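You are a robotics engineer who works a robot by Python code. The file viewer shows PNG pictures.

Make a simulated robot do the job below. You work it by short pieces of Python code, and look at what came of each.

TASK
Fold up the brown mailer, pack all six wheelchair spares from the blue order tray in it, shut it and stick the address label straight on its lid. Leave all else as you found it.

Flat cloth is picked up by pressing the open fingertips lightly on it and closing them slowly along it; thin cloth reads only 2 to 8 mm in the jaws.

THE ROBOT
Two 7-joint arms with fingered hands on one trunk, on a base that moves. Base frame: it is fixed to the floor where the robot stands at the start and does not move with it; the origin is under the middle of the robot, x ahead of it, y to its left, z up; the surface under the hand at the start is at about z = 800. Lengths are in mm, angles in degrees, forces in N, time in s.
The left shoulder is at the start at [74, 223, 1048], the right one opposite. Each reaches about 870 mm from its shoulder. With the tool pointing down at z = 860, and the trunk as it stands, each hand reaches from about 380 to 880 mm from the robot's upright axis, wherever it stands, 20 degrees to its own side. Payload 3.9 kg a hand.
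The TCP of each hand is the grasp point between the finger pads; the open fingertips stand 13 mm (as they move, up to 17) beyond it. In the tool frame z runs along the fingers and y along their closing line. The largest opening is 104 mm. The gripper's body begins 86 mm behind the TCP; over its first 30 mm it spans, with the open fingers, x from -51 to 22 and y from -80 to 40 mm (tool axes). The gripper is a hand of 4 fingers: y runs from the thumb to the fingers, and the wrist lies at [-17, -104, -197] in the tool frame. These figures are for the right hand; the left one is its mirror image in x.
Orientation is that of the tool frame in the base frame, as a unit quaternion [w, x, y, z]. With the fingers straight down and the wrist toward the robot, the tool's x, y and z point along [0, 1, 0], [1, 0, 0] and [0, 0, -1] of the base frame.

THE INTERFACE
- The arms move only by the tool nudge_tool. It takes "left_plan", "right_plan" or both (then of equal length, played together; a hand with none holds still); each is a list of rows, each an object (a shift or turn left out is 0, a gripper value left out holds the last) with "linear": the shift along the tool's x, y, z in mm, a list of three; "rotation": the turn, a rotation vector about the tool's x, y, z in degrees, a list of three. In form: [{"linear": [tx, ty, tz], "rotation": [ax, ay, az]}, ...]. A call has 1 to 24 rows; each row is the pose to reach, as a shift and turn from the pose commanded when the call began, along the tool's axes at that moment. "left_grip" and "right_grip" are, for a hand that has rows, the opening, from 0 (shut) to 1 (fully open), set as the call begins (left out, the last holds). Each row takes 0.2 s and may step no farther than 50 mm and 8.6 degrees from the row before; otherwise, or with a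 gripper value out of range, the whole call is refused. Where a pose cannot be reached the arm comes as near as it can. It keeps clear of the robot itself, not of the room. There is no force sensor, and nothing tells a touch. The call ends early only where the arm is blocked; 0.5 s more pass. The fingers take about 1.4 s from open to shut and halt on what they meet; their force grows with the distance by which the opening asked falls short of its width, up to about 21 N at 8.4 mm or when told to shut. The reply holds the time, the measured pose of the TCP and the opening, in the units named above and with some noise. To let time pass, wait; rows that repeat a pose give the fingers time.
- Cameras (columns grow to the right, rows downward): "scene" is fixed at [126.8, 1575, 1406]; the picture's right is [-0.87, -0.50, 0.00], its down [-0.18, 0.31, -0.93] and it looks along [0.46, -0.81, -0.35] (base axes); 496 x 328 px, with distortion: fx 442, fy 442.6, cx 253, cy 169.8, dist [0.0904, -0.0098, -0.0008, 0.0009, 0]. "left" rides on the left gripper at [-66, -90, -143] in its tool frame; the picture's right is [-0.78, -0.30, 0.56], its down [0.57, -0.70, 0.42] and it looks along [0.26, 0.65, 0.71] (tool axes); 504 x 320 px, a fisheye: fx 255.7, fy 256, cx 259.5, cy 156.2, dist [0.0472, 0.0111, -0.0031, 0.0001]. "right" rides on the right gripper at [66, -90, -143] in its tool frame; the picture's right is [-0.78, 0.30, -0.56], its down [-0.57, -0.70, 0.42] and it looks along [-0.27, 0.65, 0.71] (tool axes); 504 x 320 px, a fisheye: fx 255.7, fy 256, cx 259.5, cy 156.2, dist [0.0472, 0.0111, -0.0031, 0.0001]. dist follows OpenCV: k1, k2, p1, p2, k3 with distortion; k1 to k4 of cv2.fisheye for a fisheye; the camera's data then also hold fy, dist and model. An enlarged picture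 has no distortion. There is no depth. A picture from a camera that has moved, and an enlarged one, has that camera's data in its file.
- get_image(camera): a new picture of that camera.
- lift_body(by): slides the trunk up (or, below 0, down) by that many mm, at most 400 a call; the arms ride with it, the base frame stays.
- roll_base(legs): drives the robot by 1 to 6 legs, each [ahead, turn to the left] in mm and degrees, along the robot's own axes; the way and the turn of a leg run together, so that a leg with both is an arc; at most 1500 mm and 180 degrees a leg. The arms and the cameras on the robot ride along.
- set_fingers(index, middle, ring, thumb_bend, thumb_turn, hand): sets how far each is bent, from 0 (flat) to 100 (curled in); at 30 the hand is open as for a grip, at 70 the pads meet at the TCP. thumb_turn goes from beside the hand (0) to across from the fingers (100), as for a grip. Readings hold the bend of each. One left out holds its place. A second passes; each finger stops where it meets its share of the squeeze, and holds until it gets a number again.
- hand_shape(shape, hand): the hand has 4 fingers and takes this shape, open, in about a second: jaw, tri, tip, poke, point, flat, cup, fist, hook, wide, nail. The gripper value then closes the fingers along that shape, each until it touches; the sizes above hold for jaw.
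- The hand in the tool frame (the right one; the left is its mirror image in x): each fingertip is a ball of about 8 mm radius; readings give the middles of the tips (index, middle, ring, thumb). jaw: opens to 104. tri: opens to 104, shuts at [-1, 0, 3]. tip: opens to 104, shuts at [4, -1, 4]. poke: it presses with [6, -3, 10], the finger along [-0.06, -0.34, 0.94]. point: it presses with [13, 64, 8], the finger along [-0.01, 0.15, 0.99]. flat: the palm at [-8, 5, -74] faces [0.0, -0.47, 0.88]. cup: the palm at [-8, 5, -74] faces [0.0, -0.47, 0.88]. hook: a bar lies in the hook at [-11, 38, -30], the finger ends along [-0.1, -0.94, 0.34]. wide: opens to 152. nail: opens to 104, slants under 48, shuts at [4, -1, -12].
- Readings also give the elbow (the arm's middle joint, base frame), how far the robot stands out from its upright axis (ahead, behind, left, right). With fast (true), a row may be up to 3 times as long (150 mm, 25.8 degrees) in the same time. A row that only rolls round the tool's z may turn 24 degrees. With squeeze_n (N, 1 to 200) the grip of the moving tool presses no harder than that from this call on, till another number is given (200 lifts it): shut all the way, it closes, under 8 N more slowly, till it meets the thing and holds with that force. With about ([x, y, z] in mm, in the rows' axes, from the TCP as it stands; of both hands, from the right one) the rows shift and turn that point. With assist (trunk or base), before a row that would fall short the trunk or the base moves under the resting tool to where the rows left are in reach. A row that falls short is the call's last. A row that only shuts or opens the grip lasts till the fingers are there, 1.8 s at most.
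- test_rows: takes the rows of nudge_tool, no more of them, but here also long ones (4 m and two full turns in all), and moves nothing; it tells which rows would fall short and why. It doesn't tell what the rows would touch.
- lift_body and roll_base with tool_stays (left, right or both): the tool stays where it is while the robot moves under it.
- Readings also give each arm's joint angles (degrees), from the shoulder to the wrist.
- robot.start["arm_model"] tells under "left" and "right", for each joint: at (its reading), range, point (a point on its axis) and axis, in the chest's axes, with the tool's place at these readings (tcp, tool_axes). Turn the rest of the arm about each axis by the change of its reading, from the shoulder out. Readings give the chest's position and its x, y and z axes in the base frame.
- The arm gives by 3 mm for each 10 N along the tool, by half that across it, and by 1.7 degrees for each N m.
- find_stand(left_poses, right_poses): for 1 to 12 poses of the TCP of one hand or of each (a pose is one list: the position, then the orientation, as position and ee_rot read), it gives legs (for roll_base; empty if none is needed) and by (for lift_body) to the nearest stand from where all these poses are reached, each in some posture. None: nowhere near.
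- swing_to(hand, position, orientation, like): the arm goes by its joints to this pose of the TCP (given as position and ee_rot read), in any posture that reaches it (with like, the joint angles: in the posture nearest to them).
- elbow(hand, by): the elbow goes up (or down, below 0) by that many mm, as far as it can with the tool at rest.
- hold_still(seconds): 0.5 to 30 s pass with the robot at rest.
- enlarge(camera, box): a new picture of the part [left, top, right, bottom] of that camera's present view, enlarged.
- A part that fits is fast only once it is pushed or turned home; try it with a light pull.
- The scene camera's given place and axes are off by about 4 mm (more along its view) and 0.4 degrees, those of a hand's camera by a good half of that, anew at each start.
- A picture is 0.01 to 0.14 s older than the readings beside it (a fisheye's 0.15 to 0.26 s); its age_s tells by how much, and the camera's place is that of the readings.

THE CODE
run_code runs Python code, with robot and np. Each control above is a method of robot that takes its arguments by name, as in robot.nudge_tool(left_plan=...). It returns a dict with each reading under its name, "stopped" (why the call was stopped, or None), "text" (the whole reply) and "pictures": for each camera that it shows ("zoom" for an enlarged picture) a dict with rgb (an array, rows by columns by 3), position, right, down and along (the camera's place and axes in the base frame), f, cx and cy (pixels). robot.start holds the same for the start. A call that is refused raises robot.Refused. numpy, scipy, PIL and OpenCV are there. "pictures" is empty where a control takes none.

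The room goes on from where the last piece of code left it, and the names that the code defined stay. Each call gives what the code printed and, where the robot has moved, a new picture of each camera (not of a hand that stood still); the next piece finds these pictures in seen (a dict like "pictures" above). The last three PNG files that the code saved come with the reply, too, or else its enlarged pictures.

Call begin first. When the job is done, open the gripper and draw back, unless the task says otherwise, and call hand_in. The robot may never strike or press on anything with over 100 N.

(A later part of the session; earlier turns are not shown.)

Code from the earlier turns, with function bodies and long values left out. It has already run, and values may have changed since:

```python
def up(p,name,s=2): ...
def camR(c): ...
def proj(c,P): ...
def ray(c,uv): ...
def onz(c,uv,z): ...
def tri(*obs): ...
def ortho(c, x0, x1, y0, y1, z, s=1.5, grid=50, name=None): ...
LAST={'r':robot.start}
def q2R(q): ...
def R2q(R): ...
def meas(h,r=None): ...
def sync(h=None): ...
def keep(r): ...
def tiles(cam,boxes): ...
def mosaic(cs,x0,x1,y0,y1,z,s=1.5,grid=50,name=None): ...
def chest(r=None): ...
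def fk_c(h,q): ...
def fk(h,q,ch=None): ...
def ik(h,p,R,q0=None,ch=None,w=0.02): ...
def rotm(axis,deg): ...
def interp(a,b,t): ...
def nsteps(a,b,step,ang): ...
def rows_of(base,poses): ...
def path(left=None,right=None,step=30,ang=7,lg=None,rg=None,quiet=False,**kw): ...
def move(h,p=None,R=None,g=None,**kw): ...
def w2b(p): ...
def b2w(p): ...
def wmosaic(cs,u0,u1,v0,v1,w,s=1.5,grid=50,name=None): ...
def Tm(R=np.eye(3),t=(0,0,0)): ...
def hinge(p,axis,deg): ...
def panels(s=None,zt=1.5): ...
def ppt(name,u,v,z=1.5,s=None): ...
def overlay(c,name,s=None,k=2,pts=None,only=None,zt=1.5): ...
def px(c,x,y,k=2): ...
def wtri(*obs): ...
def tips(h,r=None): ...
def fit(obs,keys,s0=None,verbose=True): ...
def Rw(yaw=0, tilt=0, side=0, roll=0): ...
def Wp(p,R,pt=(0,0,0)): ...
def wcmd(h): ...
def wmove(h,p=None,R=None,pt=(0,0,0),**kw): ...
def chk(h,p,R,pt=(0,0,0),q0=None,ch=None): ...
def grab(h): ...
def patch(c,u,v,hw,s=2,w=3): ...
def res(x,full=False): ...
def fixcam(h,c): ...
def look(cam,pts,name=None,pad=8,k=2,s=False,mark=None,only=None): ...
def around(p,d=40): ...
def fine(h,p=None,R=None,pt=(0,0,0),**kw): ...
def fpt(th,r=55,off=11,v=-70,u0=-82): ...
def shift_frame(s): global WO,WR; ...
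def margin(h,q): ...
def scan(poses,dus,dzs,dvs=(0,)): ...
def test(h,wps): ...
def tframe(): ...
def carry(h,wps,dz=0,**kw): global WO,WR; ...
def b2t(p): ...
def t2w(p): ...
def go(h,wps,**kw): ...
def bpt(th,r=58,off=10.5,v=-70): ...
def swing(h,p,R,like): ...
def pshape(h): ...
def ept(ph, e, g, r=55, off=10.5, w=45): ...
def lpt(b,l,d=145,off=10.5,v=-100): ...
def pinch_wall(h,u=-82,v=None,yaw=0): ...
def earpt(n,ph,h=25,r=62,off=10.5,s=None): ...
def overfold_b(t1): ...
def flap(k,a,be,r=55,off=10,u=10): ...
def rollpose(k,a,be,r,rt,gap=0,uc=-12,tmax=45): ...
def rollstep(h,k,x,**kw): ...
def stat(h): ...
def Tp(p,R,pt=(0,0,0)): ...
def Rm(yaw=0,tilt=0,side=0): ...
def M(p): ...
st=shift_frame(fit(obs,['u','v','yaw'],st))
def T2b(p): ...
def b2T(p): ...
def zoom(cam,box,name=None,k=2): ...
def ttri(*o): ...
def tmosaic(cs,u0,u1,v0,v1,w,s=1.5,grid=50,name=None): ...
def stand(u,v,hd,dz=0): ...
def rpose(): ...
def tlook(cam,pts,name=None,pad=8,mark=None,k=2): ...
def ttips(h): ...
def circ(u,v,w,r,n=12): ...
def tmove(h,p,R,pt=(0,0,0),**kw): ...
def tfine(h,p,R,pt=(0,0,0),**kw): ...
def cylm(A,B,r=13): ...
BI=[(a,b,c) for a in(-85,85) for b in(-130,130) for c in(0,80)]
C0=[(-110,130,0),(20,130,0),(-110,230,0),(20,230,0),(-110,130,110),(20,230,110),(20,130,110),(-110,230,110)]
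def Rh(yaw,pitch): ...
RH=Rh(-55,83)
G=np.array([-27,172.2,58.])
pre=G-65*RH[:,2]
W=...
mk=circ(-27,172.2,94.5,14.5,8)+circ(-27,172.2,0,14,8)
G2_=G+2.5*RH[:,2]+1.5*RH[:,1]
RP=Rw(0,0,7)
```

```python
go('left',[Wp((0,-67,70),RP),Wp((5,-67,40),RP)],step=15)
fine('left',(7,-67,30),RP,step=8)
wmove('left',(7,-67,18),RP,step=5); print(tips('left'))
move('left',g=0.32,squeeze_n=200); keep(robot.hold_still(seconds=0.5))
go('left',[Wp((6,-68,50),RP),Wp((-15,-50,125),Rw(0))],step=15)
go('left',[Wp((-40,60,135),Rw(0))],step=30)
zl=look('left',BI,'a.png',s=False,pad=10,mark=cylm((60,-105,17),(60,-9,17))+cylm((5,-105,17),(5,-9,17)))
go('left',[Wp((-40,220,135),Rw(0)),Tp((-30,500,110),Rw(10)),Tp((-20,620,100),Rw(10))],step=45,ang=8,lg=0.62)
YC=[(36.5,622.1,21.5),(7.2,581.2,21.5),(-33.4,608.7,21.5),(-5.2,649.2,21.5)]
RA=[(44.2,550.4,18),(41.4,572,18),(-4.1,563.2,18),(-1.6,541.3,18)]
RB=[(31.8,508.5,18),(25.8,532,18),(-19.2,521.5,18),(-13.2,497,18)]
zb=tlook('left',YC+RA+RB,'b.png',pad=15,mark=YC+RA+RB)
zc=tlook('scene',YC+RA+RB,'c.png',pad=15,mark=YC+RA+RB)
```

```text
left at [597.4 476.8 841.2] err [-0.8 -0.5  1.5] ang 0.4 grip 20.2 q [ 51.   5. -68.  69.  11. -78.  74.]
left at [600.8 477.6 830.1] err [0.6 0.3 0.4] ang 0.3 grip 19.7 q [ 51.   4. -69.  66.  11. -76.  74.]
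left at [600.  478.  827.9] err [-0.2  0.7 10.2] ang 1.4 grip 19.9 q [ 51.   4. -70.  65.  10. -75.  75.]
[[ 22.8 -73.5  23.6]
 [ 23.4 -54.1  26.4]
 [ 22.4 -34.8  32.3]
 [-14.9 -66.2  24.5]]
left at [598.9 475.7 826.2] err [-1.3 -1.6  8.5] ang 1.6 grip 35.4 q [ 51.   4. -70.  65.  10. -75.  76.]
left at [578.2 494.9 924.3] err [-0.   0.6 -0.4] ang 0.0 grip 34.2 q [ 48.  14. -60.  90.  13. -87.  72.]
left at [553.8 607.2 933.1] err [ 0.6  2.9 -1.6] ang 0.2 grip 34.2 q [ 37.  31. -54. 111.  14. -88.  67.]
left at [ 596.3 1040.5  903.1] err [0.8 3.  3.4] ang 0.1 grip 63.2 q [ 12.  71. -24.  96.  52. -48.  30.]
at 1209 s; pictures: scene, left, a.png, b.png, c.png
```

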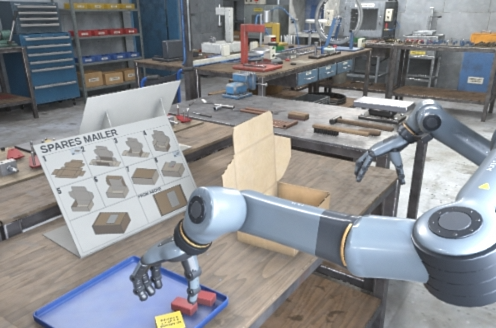

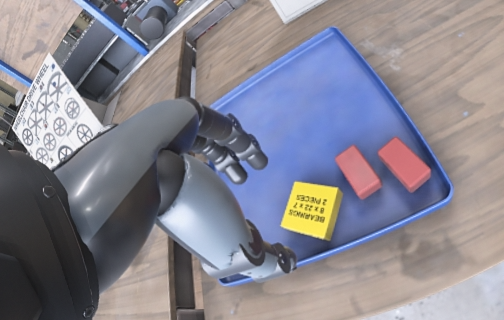

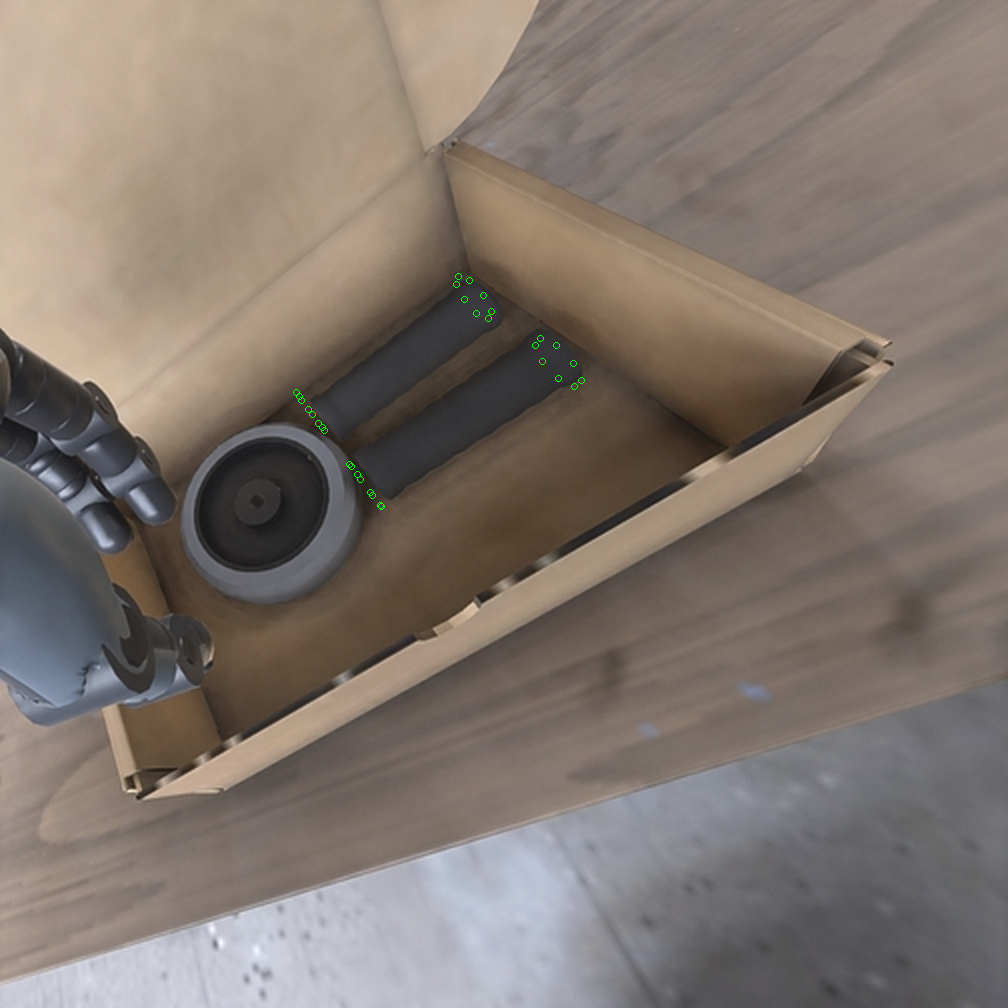

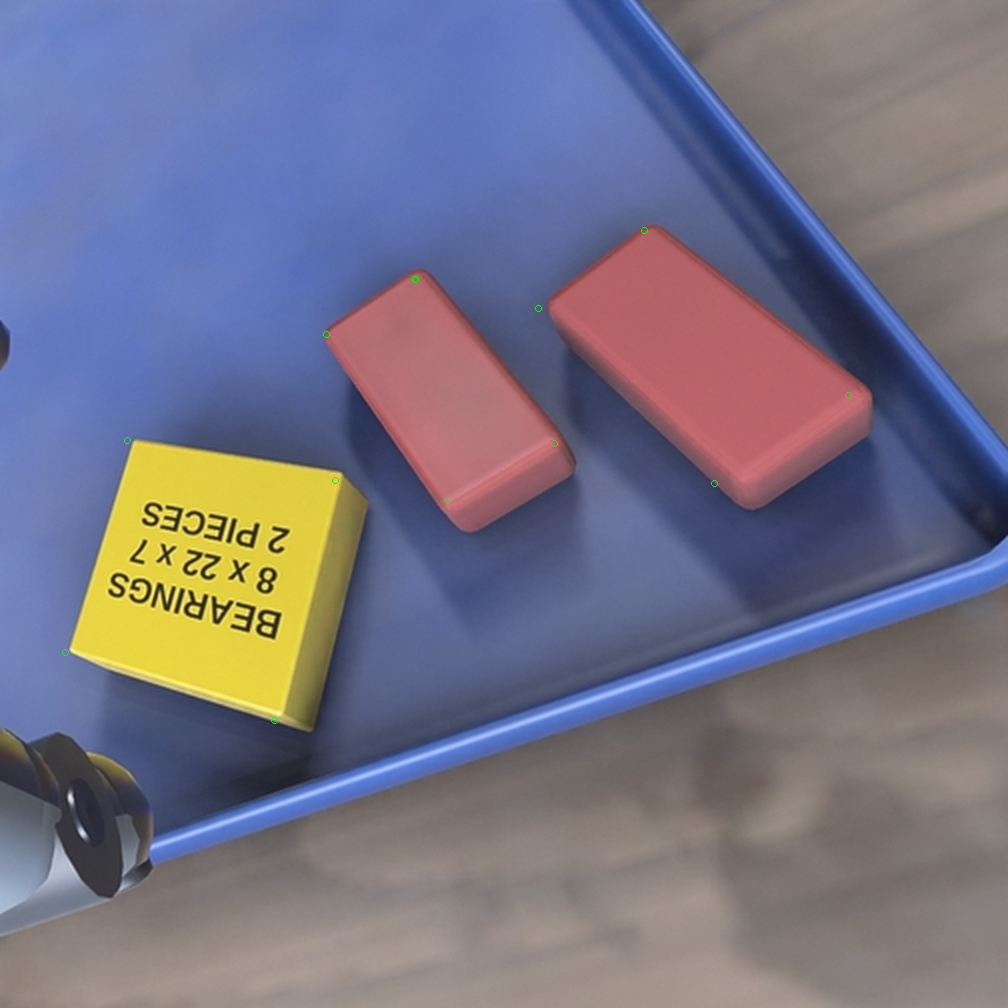

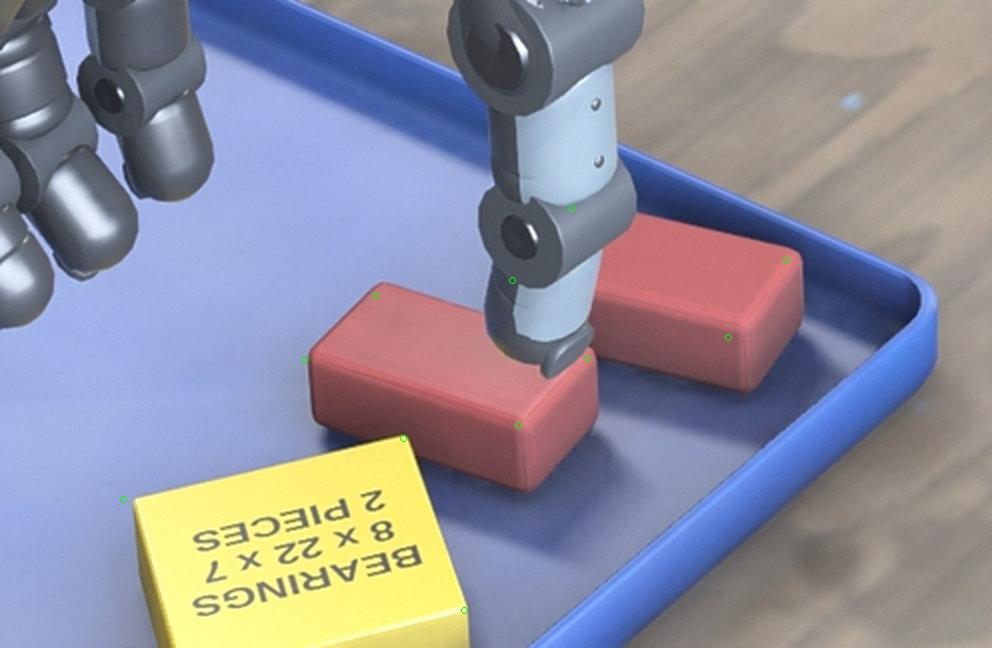

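```python
keep(robot.hand_shape(shape='tri',hand='left'))
RAy=Rw(11); cA=np.array([20,556,0.])-1*RAy[:,0]
go('left',[Tp(cA+[0,0,65],RAy)],step=30,lg=0.58)
tfine('left',cA+[0,0,38],RAy,step=15); print(ttips('left'))
tmove('left',cA+[0,0,16.5],RAy,step=7); print(ttips('left'))
move('left',g=0,squeeze_n=8); keep(robot.hold_still(seconds=0.5)); print(ttips('left'),LAST['r']['left_fingertips'])
tmove('left',cA+[0,0,45],RAy,step=10); keep(robot.hold_still(seconds=2)); print(LAST['r']['left_fingertips'])
zb=zoom('left',(190,120,350,280),'b.png')
zc=tlook('scene',circ(20,556,20,60)+circ(20,556,90,60),'c.png')
```

```text
left at [630.9 966.9 865.8] err [ 1.6 -2.1  1.1] ang 0.3 grip 64.3 q [ 20.  59. -31.  92.  39. -52.  38.]
left at [630.1 969.1 839.6] err [0.8 0.1 1.9] ang 0.2 grip 60.9 q [ 20.  56. -32.  89.  37. -49.  38.]
[[ 60.6 552.6  35.9]
 [ 57.  573.5  35.4]
 [  8.8 583.6  94.4]
 [-16.9 548.2  36.8]]
left at [628.7 969.  817.7] err [-0.6  0.   1.5] ang 0.4 grip 60.9 q [ 19.  54. -33.  86.  35. -46.  38.]
[[ 59.2 552.4  14.2]
 [ 55.7 573.3  13.8]
 [  7.1 583.1  72.6]
 [-18.3 548.1  14.6]]
left at [628.6 969.  817.5] err [-0.7  0.   1.3] ang 0.4 grip 44.4 q [ 19.  54. -33.  86.  35. -46.  38.]
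[[ 49.9 550.8  14.4]
 [ 46.5 572.4  13.6]
 [  8.5 583.3  81.6]
 [-12.9 548.5  14.4]] [[-10.0, 29.0, 3.4], [11.9, 29.8, 4.3], [30.1, -5.1, -63.8], [-0.3, -33.0, 3.2]]
left at [628.8 968.  846. ] err [-0.5 -1.   1.3] ang 0.4 grip 44.1 q [ 19.  57. -32.  90.  37. -50.  38.]
[[-10.0, 29.0, 3.4], [11.9, 29.8, 4.3], [30.1, -5.1, -63.8], [-0.3, -33.0, 3.2]]
at 1226 s; pictures: scene, left, b.png, c.png
```

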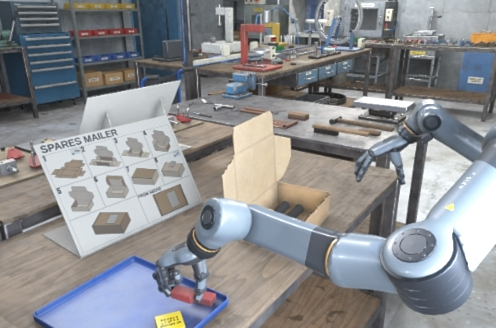

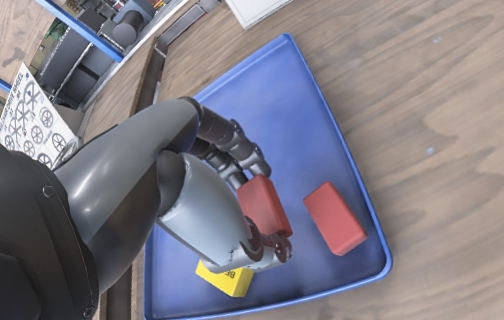

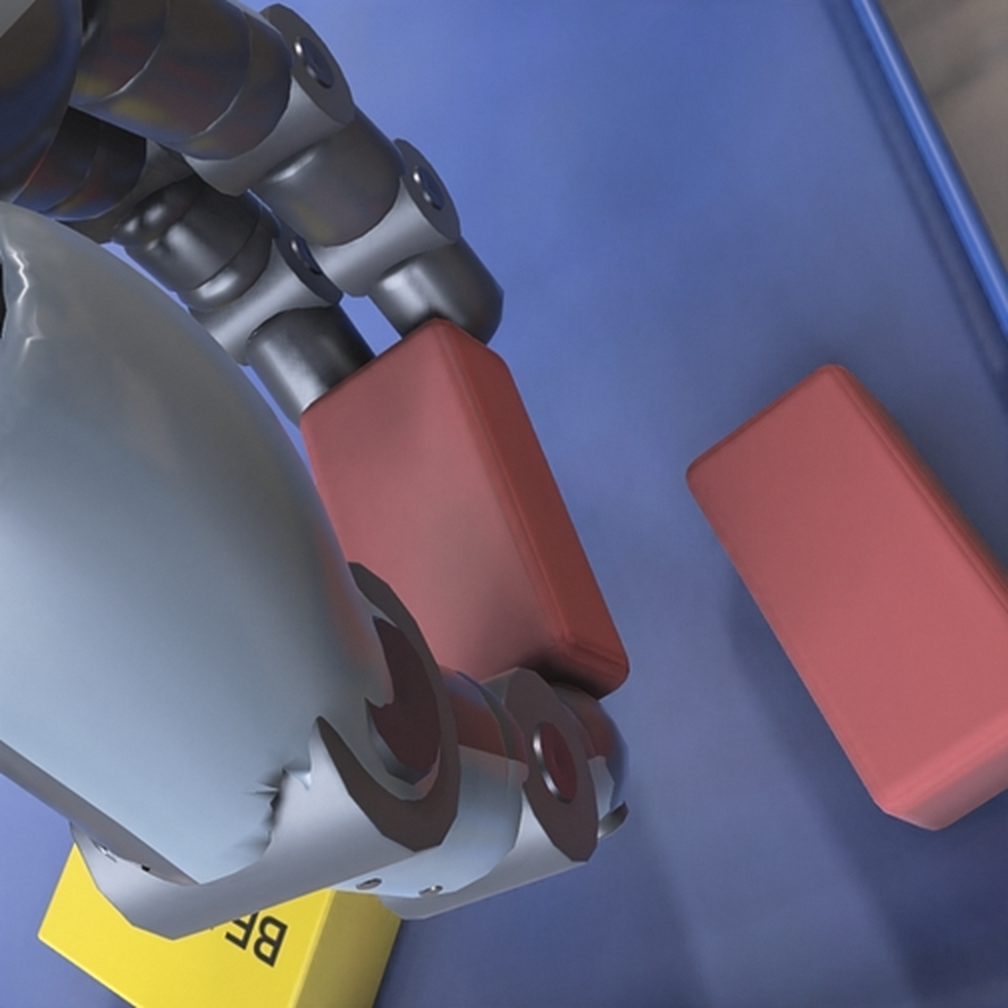

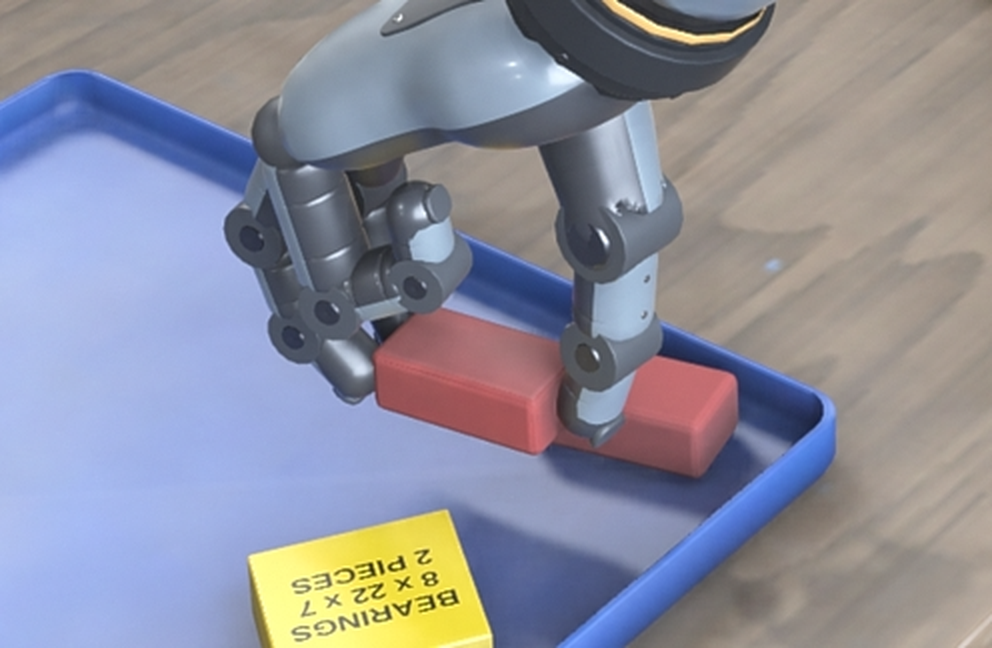

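```python
def held(h,lo):
    t=np.array(LAST['r'][h+'_fingertips']); d=t[1][1]-t[3][1]; print('tip gap',d)
    if d<lo: raise RuntimeError('lost it')
def to_box(end,R):
    go('left',[Tp((-10,470,50),Rw(-15)),Wp((-30,250,55),Rw(-45))],step=25,ang=6,quiet=True); held('left',55)
    go('left',[Wp((-30,215,110),Rw(-55)),Wp((-30,60,112),Rw(-80)),Wp(end,R)],step=25,ang=6); held('left',55)
to_box((-32,-48,100),Rw(-90))
print(b2w(LAST['r']['left_elbow']))
zr=look('right',BI,'a.png',s=st,pad=10)
zl=look('left',BI,'b.png',s=st,pad=10,mark=cylm((55,-105,17),(55,-9,17))+cylm((7,-105,17),(7,-9,17)))
```

```text
tip gap 61.7
left at [562.4 495.4 899.5] err [ 1.2 -0.9 -0.2] ang 0.4 grip 43.4 q [ 56.  25. -57.  83.  79. -62. -33.]
tip gap 61.7
[-255.9  313.7  306.7]
at 1237 s; pictures: scene, left, a.png, b.png
```

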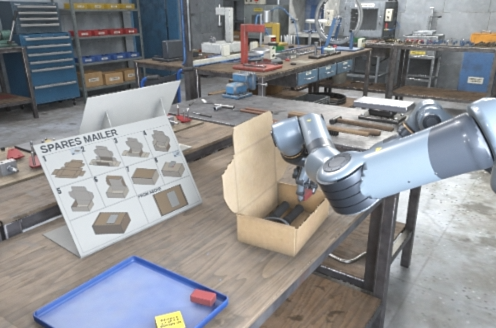

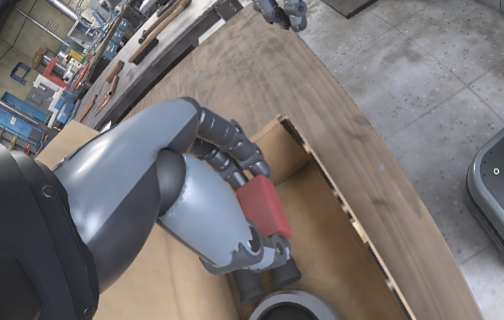

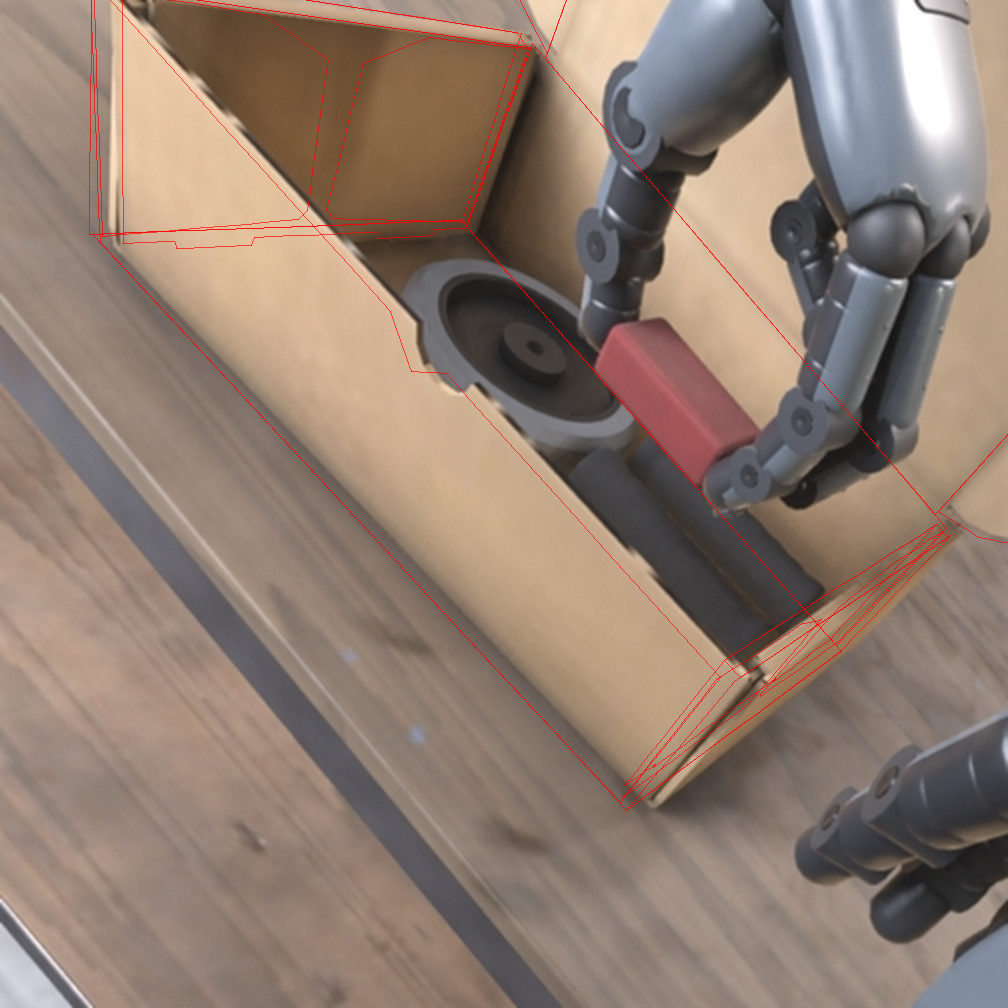

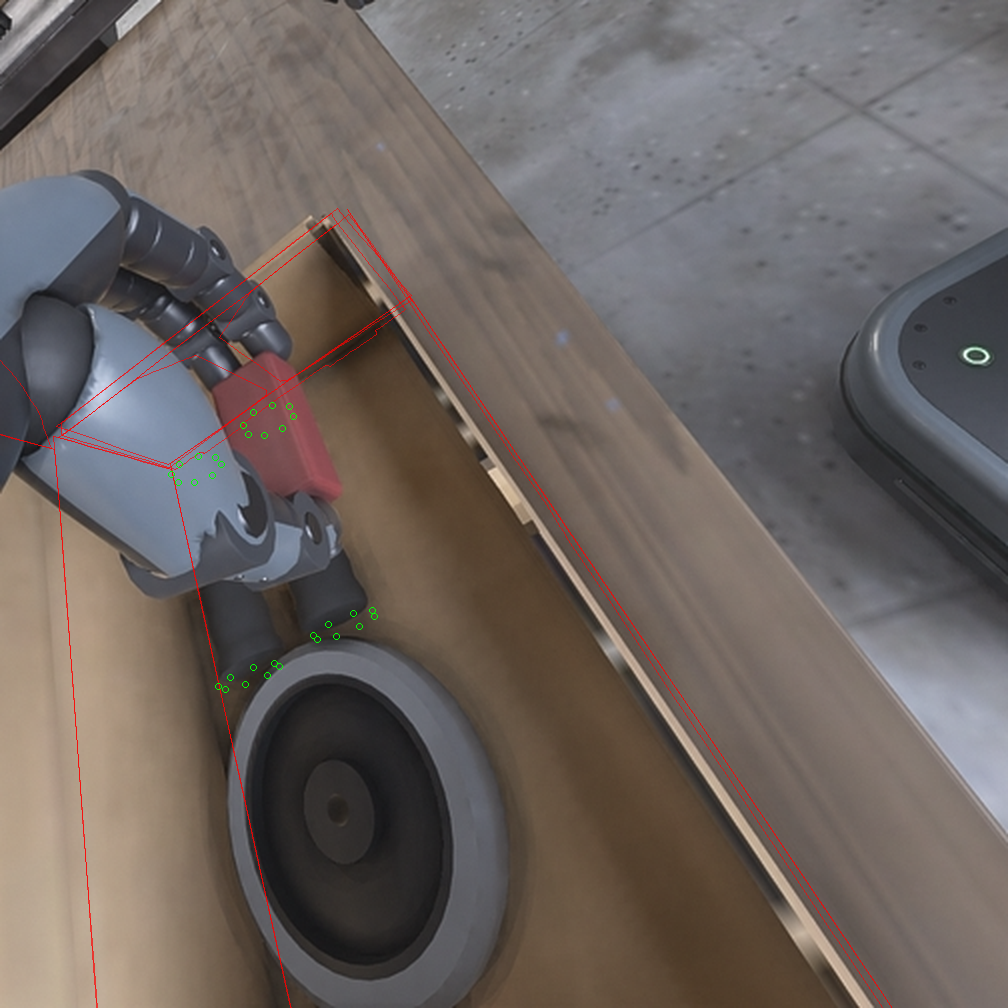

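```python
obs=[(zr,652,805,'sr',-83,-128.5,0),(zr,762,677,'sr',-83,-207,0),(zr,958,526,'sr',83,-207,0),(zr,112,240,'sl',-83,128.5,0),(zr,455,392,'f',-150,0,0),(zl,312,219,'sr',-83,-207,0)]
st=shift_frame(fit(obs,['u','v','yaw'],st))
RY=Rw(-90)
go('left',[Wp((-34,-46,60),RY)],step=15)
fine('left',(-34,-46,36),RY,step=10)
wmove('left',(-34,-46,20.5),RY,step=6); print(tips('left'))
wmove('left',(-5,-46,20.5),RY,step=4); print(tips('left'))
zl=look('left',BI,'b.png',s=st,pad=10)
zr=look('right',BI,'a.png',s=st,pad=10)
```

```text
{'u': 8.6, 'v': -1.3, 'yaw': 1.5} res [1.2 1.8 2.3 0.6 5.4 1.4]
box in table frame [ 33.7 128.4   0. ] yaw 7.0
left at [569.6 495.9 861.1] err [ 0.6 -0.2  1.4] ang 0.3 grip 43.9 q [ 54.  22. -58.  77.  78. -59. -37.]
left at [569.1 496.5 835.9] err [0.1 0.4 0.2] ang 0.2 grip 43.9 q [ 53.  20. -59.  74.  78. -57. -39.]
left at [568.9 497.3 821.4] err [-0.1  1.2  1.2] ang 0.4 grip 43.9 q [ 52.  19. -59.  71.  78. -56. -41.]
[[-43.9 -73.9  18.3]
 [-22.7 -73.5  18.1]
 [ -4.5 -40.9  85.6]
 [-33.9 -11.6  18.6]]
left at [596.3 496.1 819.1] err [-1.7 -0.8 -1.1] ang 0.4 grip 43.9 q [ 56.  14. -57.  60.  82. -57. -48.]
[[-16.6 -75.8  16. ]
 [  4.7 -75.4  15.8]
 [ 22.9 -42.8  83.3]
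 [ -6.5 -13.6  16.3]]
at 1249 s; pictures: scene, left, b.png, a.png
```

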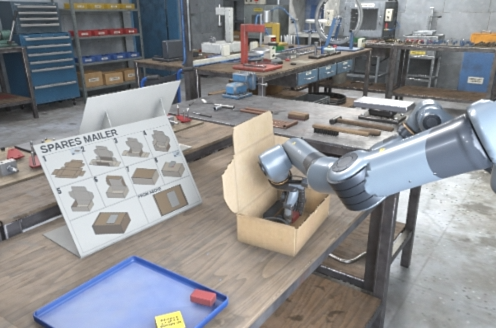

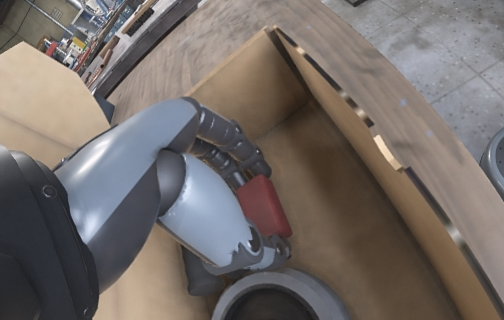

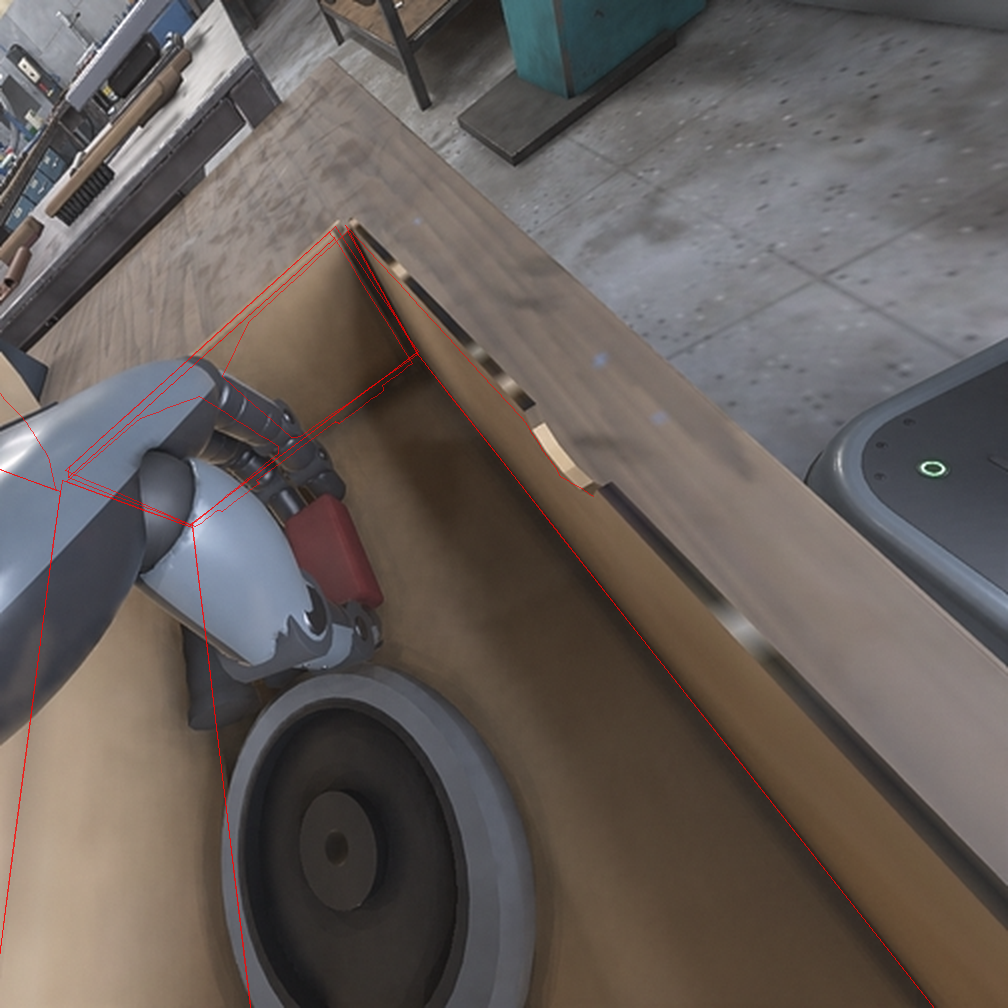

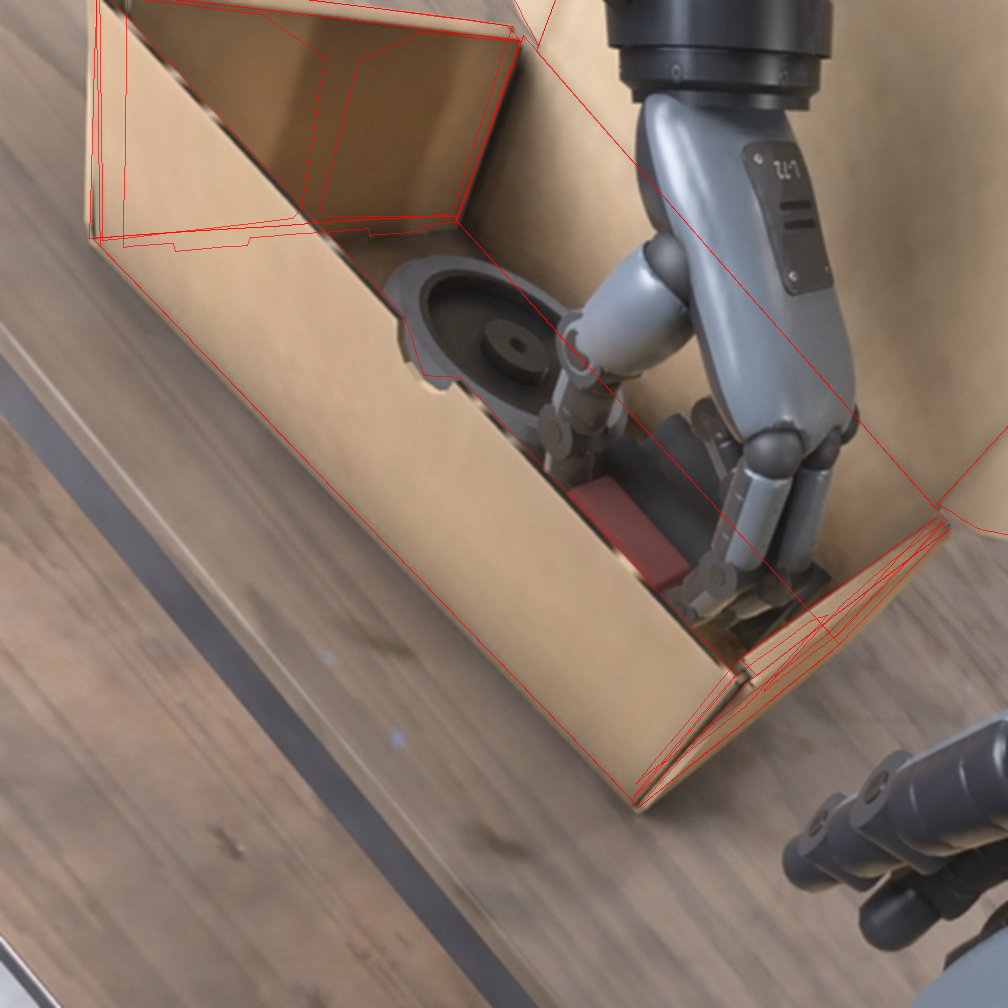

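```python
wmove('left',(-5,-48,18.5),RY,step=4)
move('left',g=0.52,squeeze_n=200); keep(robot.hold_still(seconds=0.5)); print(tips('left'))
go('left',[Wp((-7,-48,50),RY),Wp((-25,-40,115),RY)],step=15)
go('left',[Wp((-30,30,120),Rw(-75))],step=30)
zl=look('left',BI,'a.png',s=False,pad=10)
RBy=Rw(11); cB=np.array([7.5,514,0.])-1*RBy[:,0]
go('left',[Wp((-35,215,120),Rw(-50)),Tp((-10,470,90),Rw(-10)),Tp(cB+[0,0,65],RBy)],step=45,ang=8,lg=0.54)
tfine('left',cB+[0,0,38],RBy,step=15); print(ttips('left'))
zc=tlook('scene',circ(5,515,10,60)+circ(5,515,70,60),'c.png',mark=RB)
zb=tlook('left',circ(5,515,10,60),'b.png',mark=RB)
```

```text
left at [597.2 493.7 818.8] err [-0.9 -1.2  0.6] ang 0.4 grip 43.9 q [ 56.  14. -57.  59.  81. -57. -48.]
left at [597.3 494.2 818.9] err [-0.8 -0.7  0.7] ang 0.4 grip 54.0 q [ 56.  14. -57.  59.  81. -57. -48.]
[[-15.5 -84.2  14.9]
 [  6.1 -82.8  14.9]
 [ 23.8 -41.6  72.1]
 [ -5.5 -12.5  15.9]]
left at [578.5 501.6 915.5] err [ 0.6 -0.8  0.8] ang 0.4 grip 54.0 q [ 58.  25. -55.  81.  80. -63. -33.]
left at [570.8 570.7 920.1] err [-0.2 -1.5  0.4] ang 0.3 grip 54.0 q [ 50.  38. -54.  98.  72. -59. -16.]
left at [611.  930.  863.5] err [-1.8  1.6 -1.2] ang 0.4 grip 55.3 q [ 19.  60. -34.  99.  34. -54.  47.]
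left at [613.4 929.2 837.3] err [ 0.6  0.8 -0.4] ang 0.3 grip 55.3 q [ 18.  57. -36.  96.  31. -51.  47.]
[[ 45.6 510.7  33.3]
 [ 41.2 531.9  33.2]
 [ -4.2 541.6  90.6]
 [-28.  506.7  34.3]]
at 1268 s; pictures: scene, left, a.png, c.png, b.png
```

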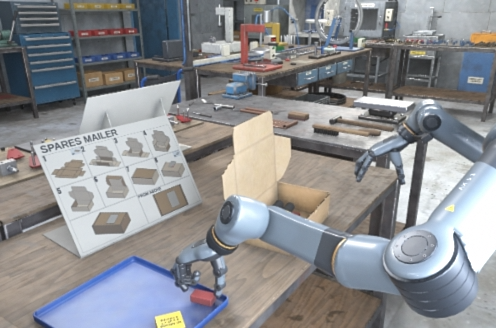

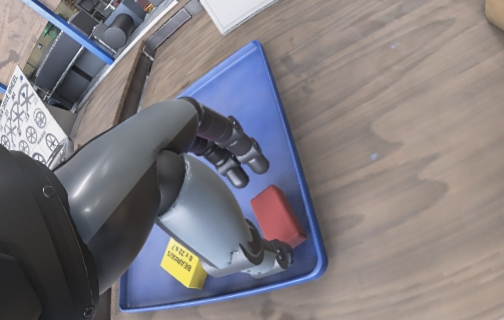

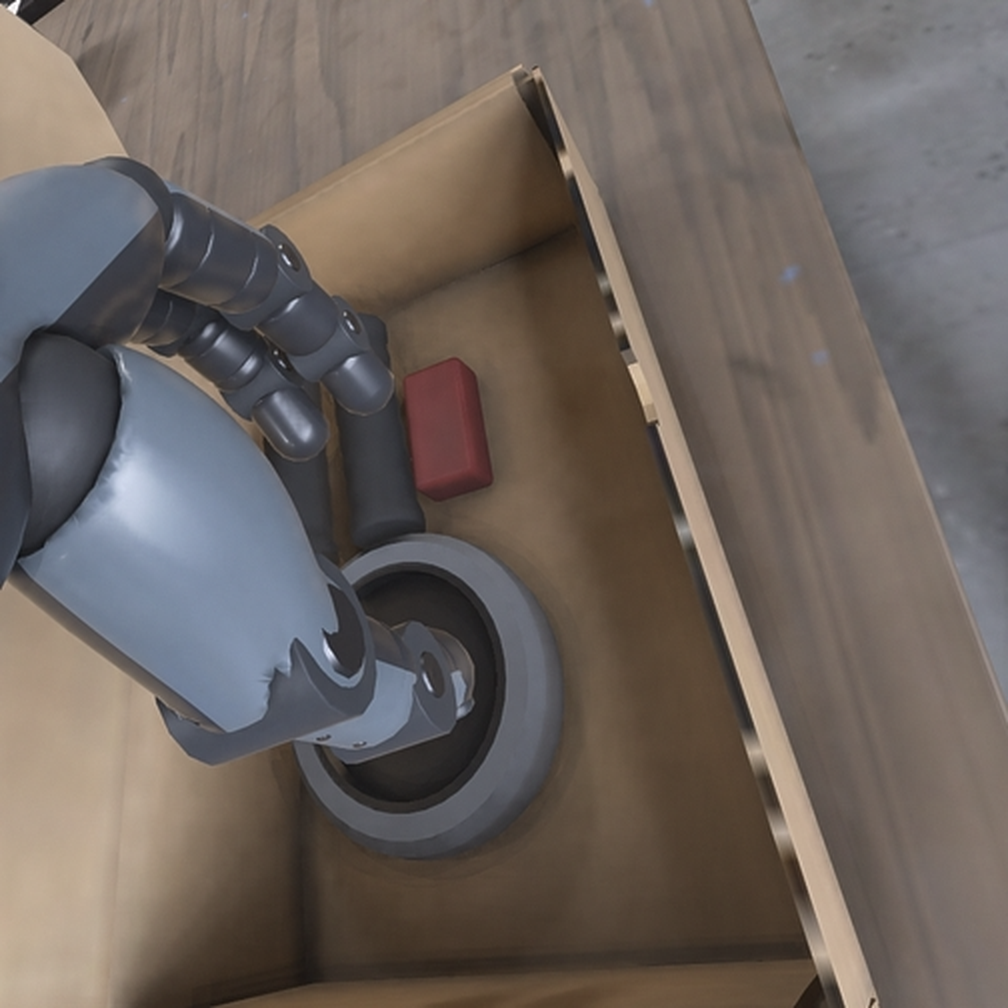

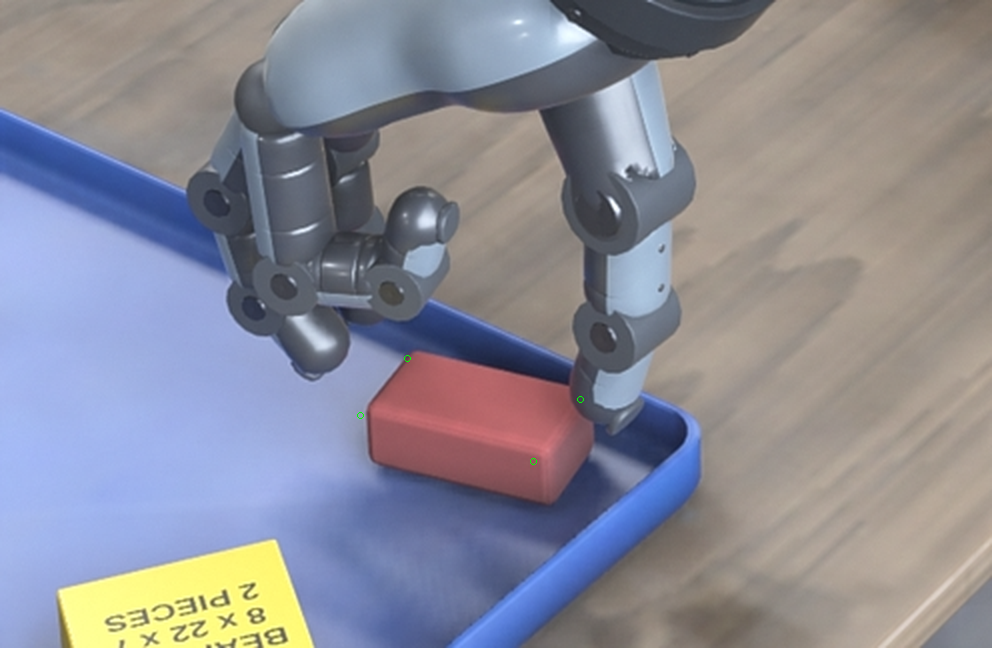

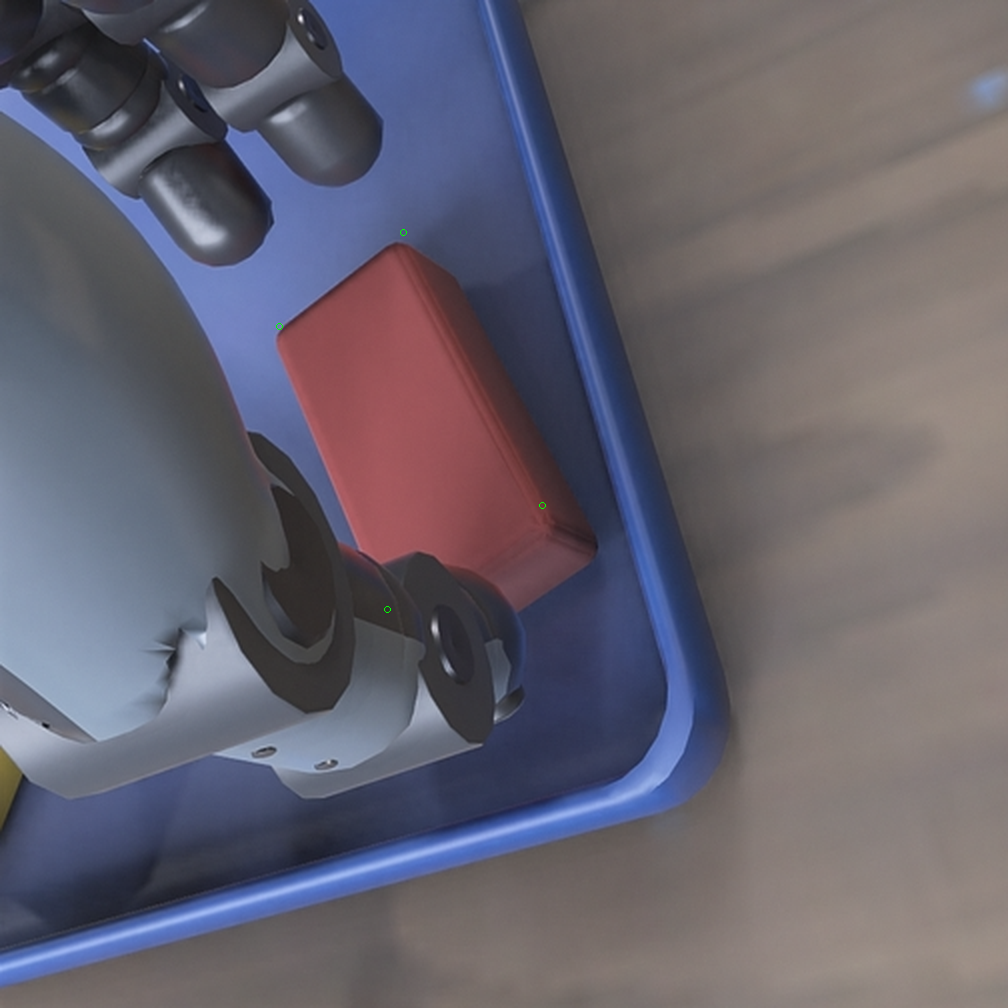

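```python
cB=cB+[-4,-0.5,0]
tmove('left',cB+[0,0,34],RBy,step=7)
tmove('left',cB+[0,0,16],RBy,step=7); print(ttips('left'))
move('left',g=0,squeeze_n=8); keep(robot.hold_still(seconds=0.5)); print(ttips('left'),LAST['r']['left_fingertips'])
tmove('left',cB+[0,0,48],RBy,step=10); keep(robot.hold_still(seconds=1)); held('left',55)
zb=zoom('left',(190,120,350,280),'a.png')
to_box((-36,-47,90),Rw(-90))
zl=look('left',BI,'b.png',s=st,pad=10)
```

```text
left at [609.3 928.1 833.4] err [ 0.5 -0.2 -0.3] ang 0.3 grip 55.3 q [ 18.  57. -36.  96.  31. -51.  47.]
left at [609.2 928.1 816.8] err [ 0.4 -0.2  1.1] ang 0.2 grip 55.3 q [ 17.  55. -37.  94.  29. -49.  47.]
[[ 41.5 509.2  12.9]
 [ 36.1 529.5  12.6]
 [ -8.5 540.1  70. ]
 [-32.1 505.2  13.6]]
left at [609.1 926.7 816.9] err [ 0.3 -1.6  1.2] ang 0.3 grip 47.1 q [ 17.  55. -37.  94.  29. -49.  47.]
[[ 34.5 507.6  13. ]
 [ 31.4 527.1  13.4]
 [ -9.  539.1  77.5]
 [-28.1 505.   14.3]] [[-9.2, 29.4, 4.3], [10.5, 30.2, 3.8], [29.8, -7.3, -60.3], [0.3, -32.5, 3.1]]
left at [607.9 928.2 847.8] err [-0.9 -0.1  0.1] ang 0.2 grip 43.6 q [ 17.  58. -35.  98.  31. -52.  47.]
tip gap 62.599999999999994
tip gap 62.599999999999994
left at [566.7 496.6 888.8] err [-0.4  1.5 -0.9] ang 0.4 grip 43.8 q [ 57.  25. -59.  82.  80. -59. -33.]
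tip gap 61.4
at 1285 s; pictures: scene, left, a.png, b.png
```

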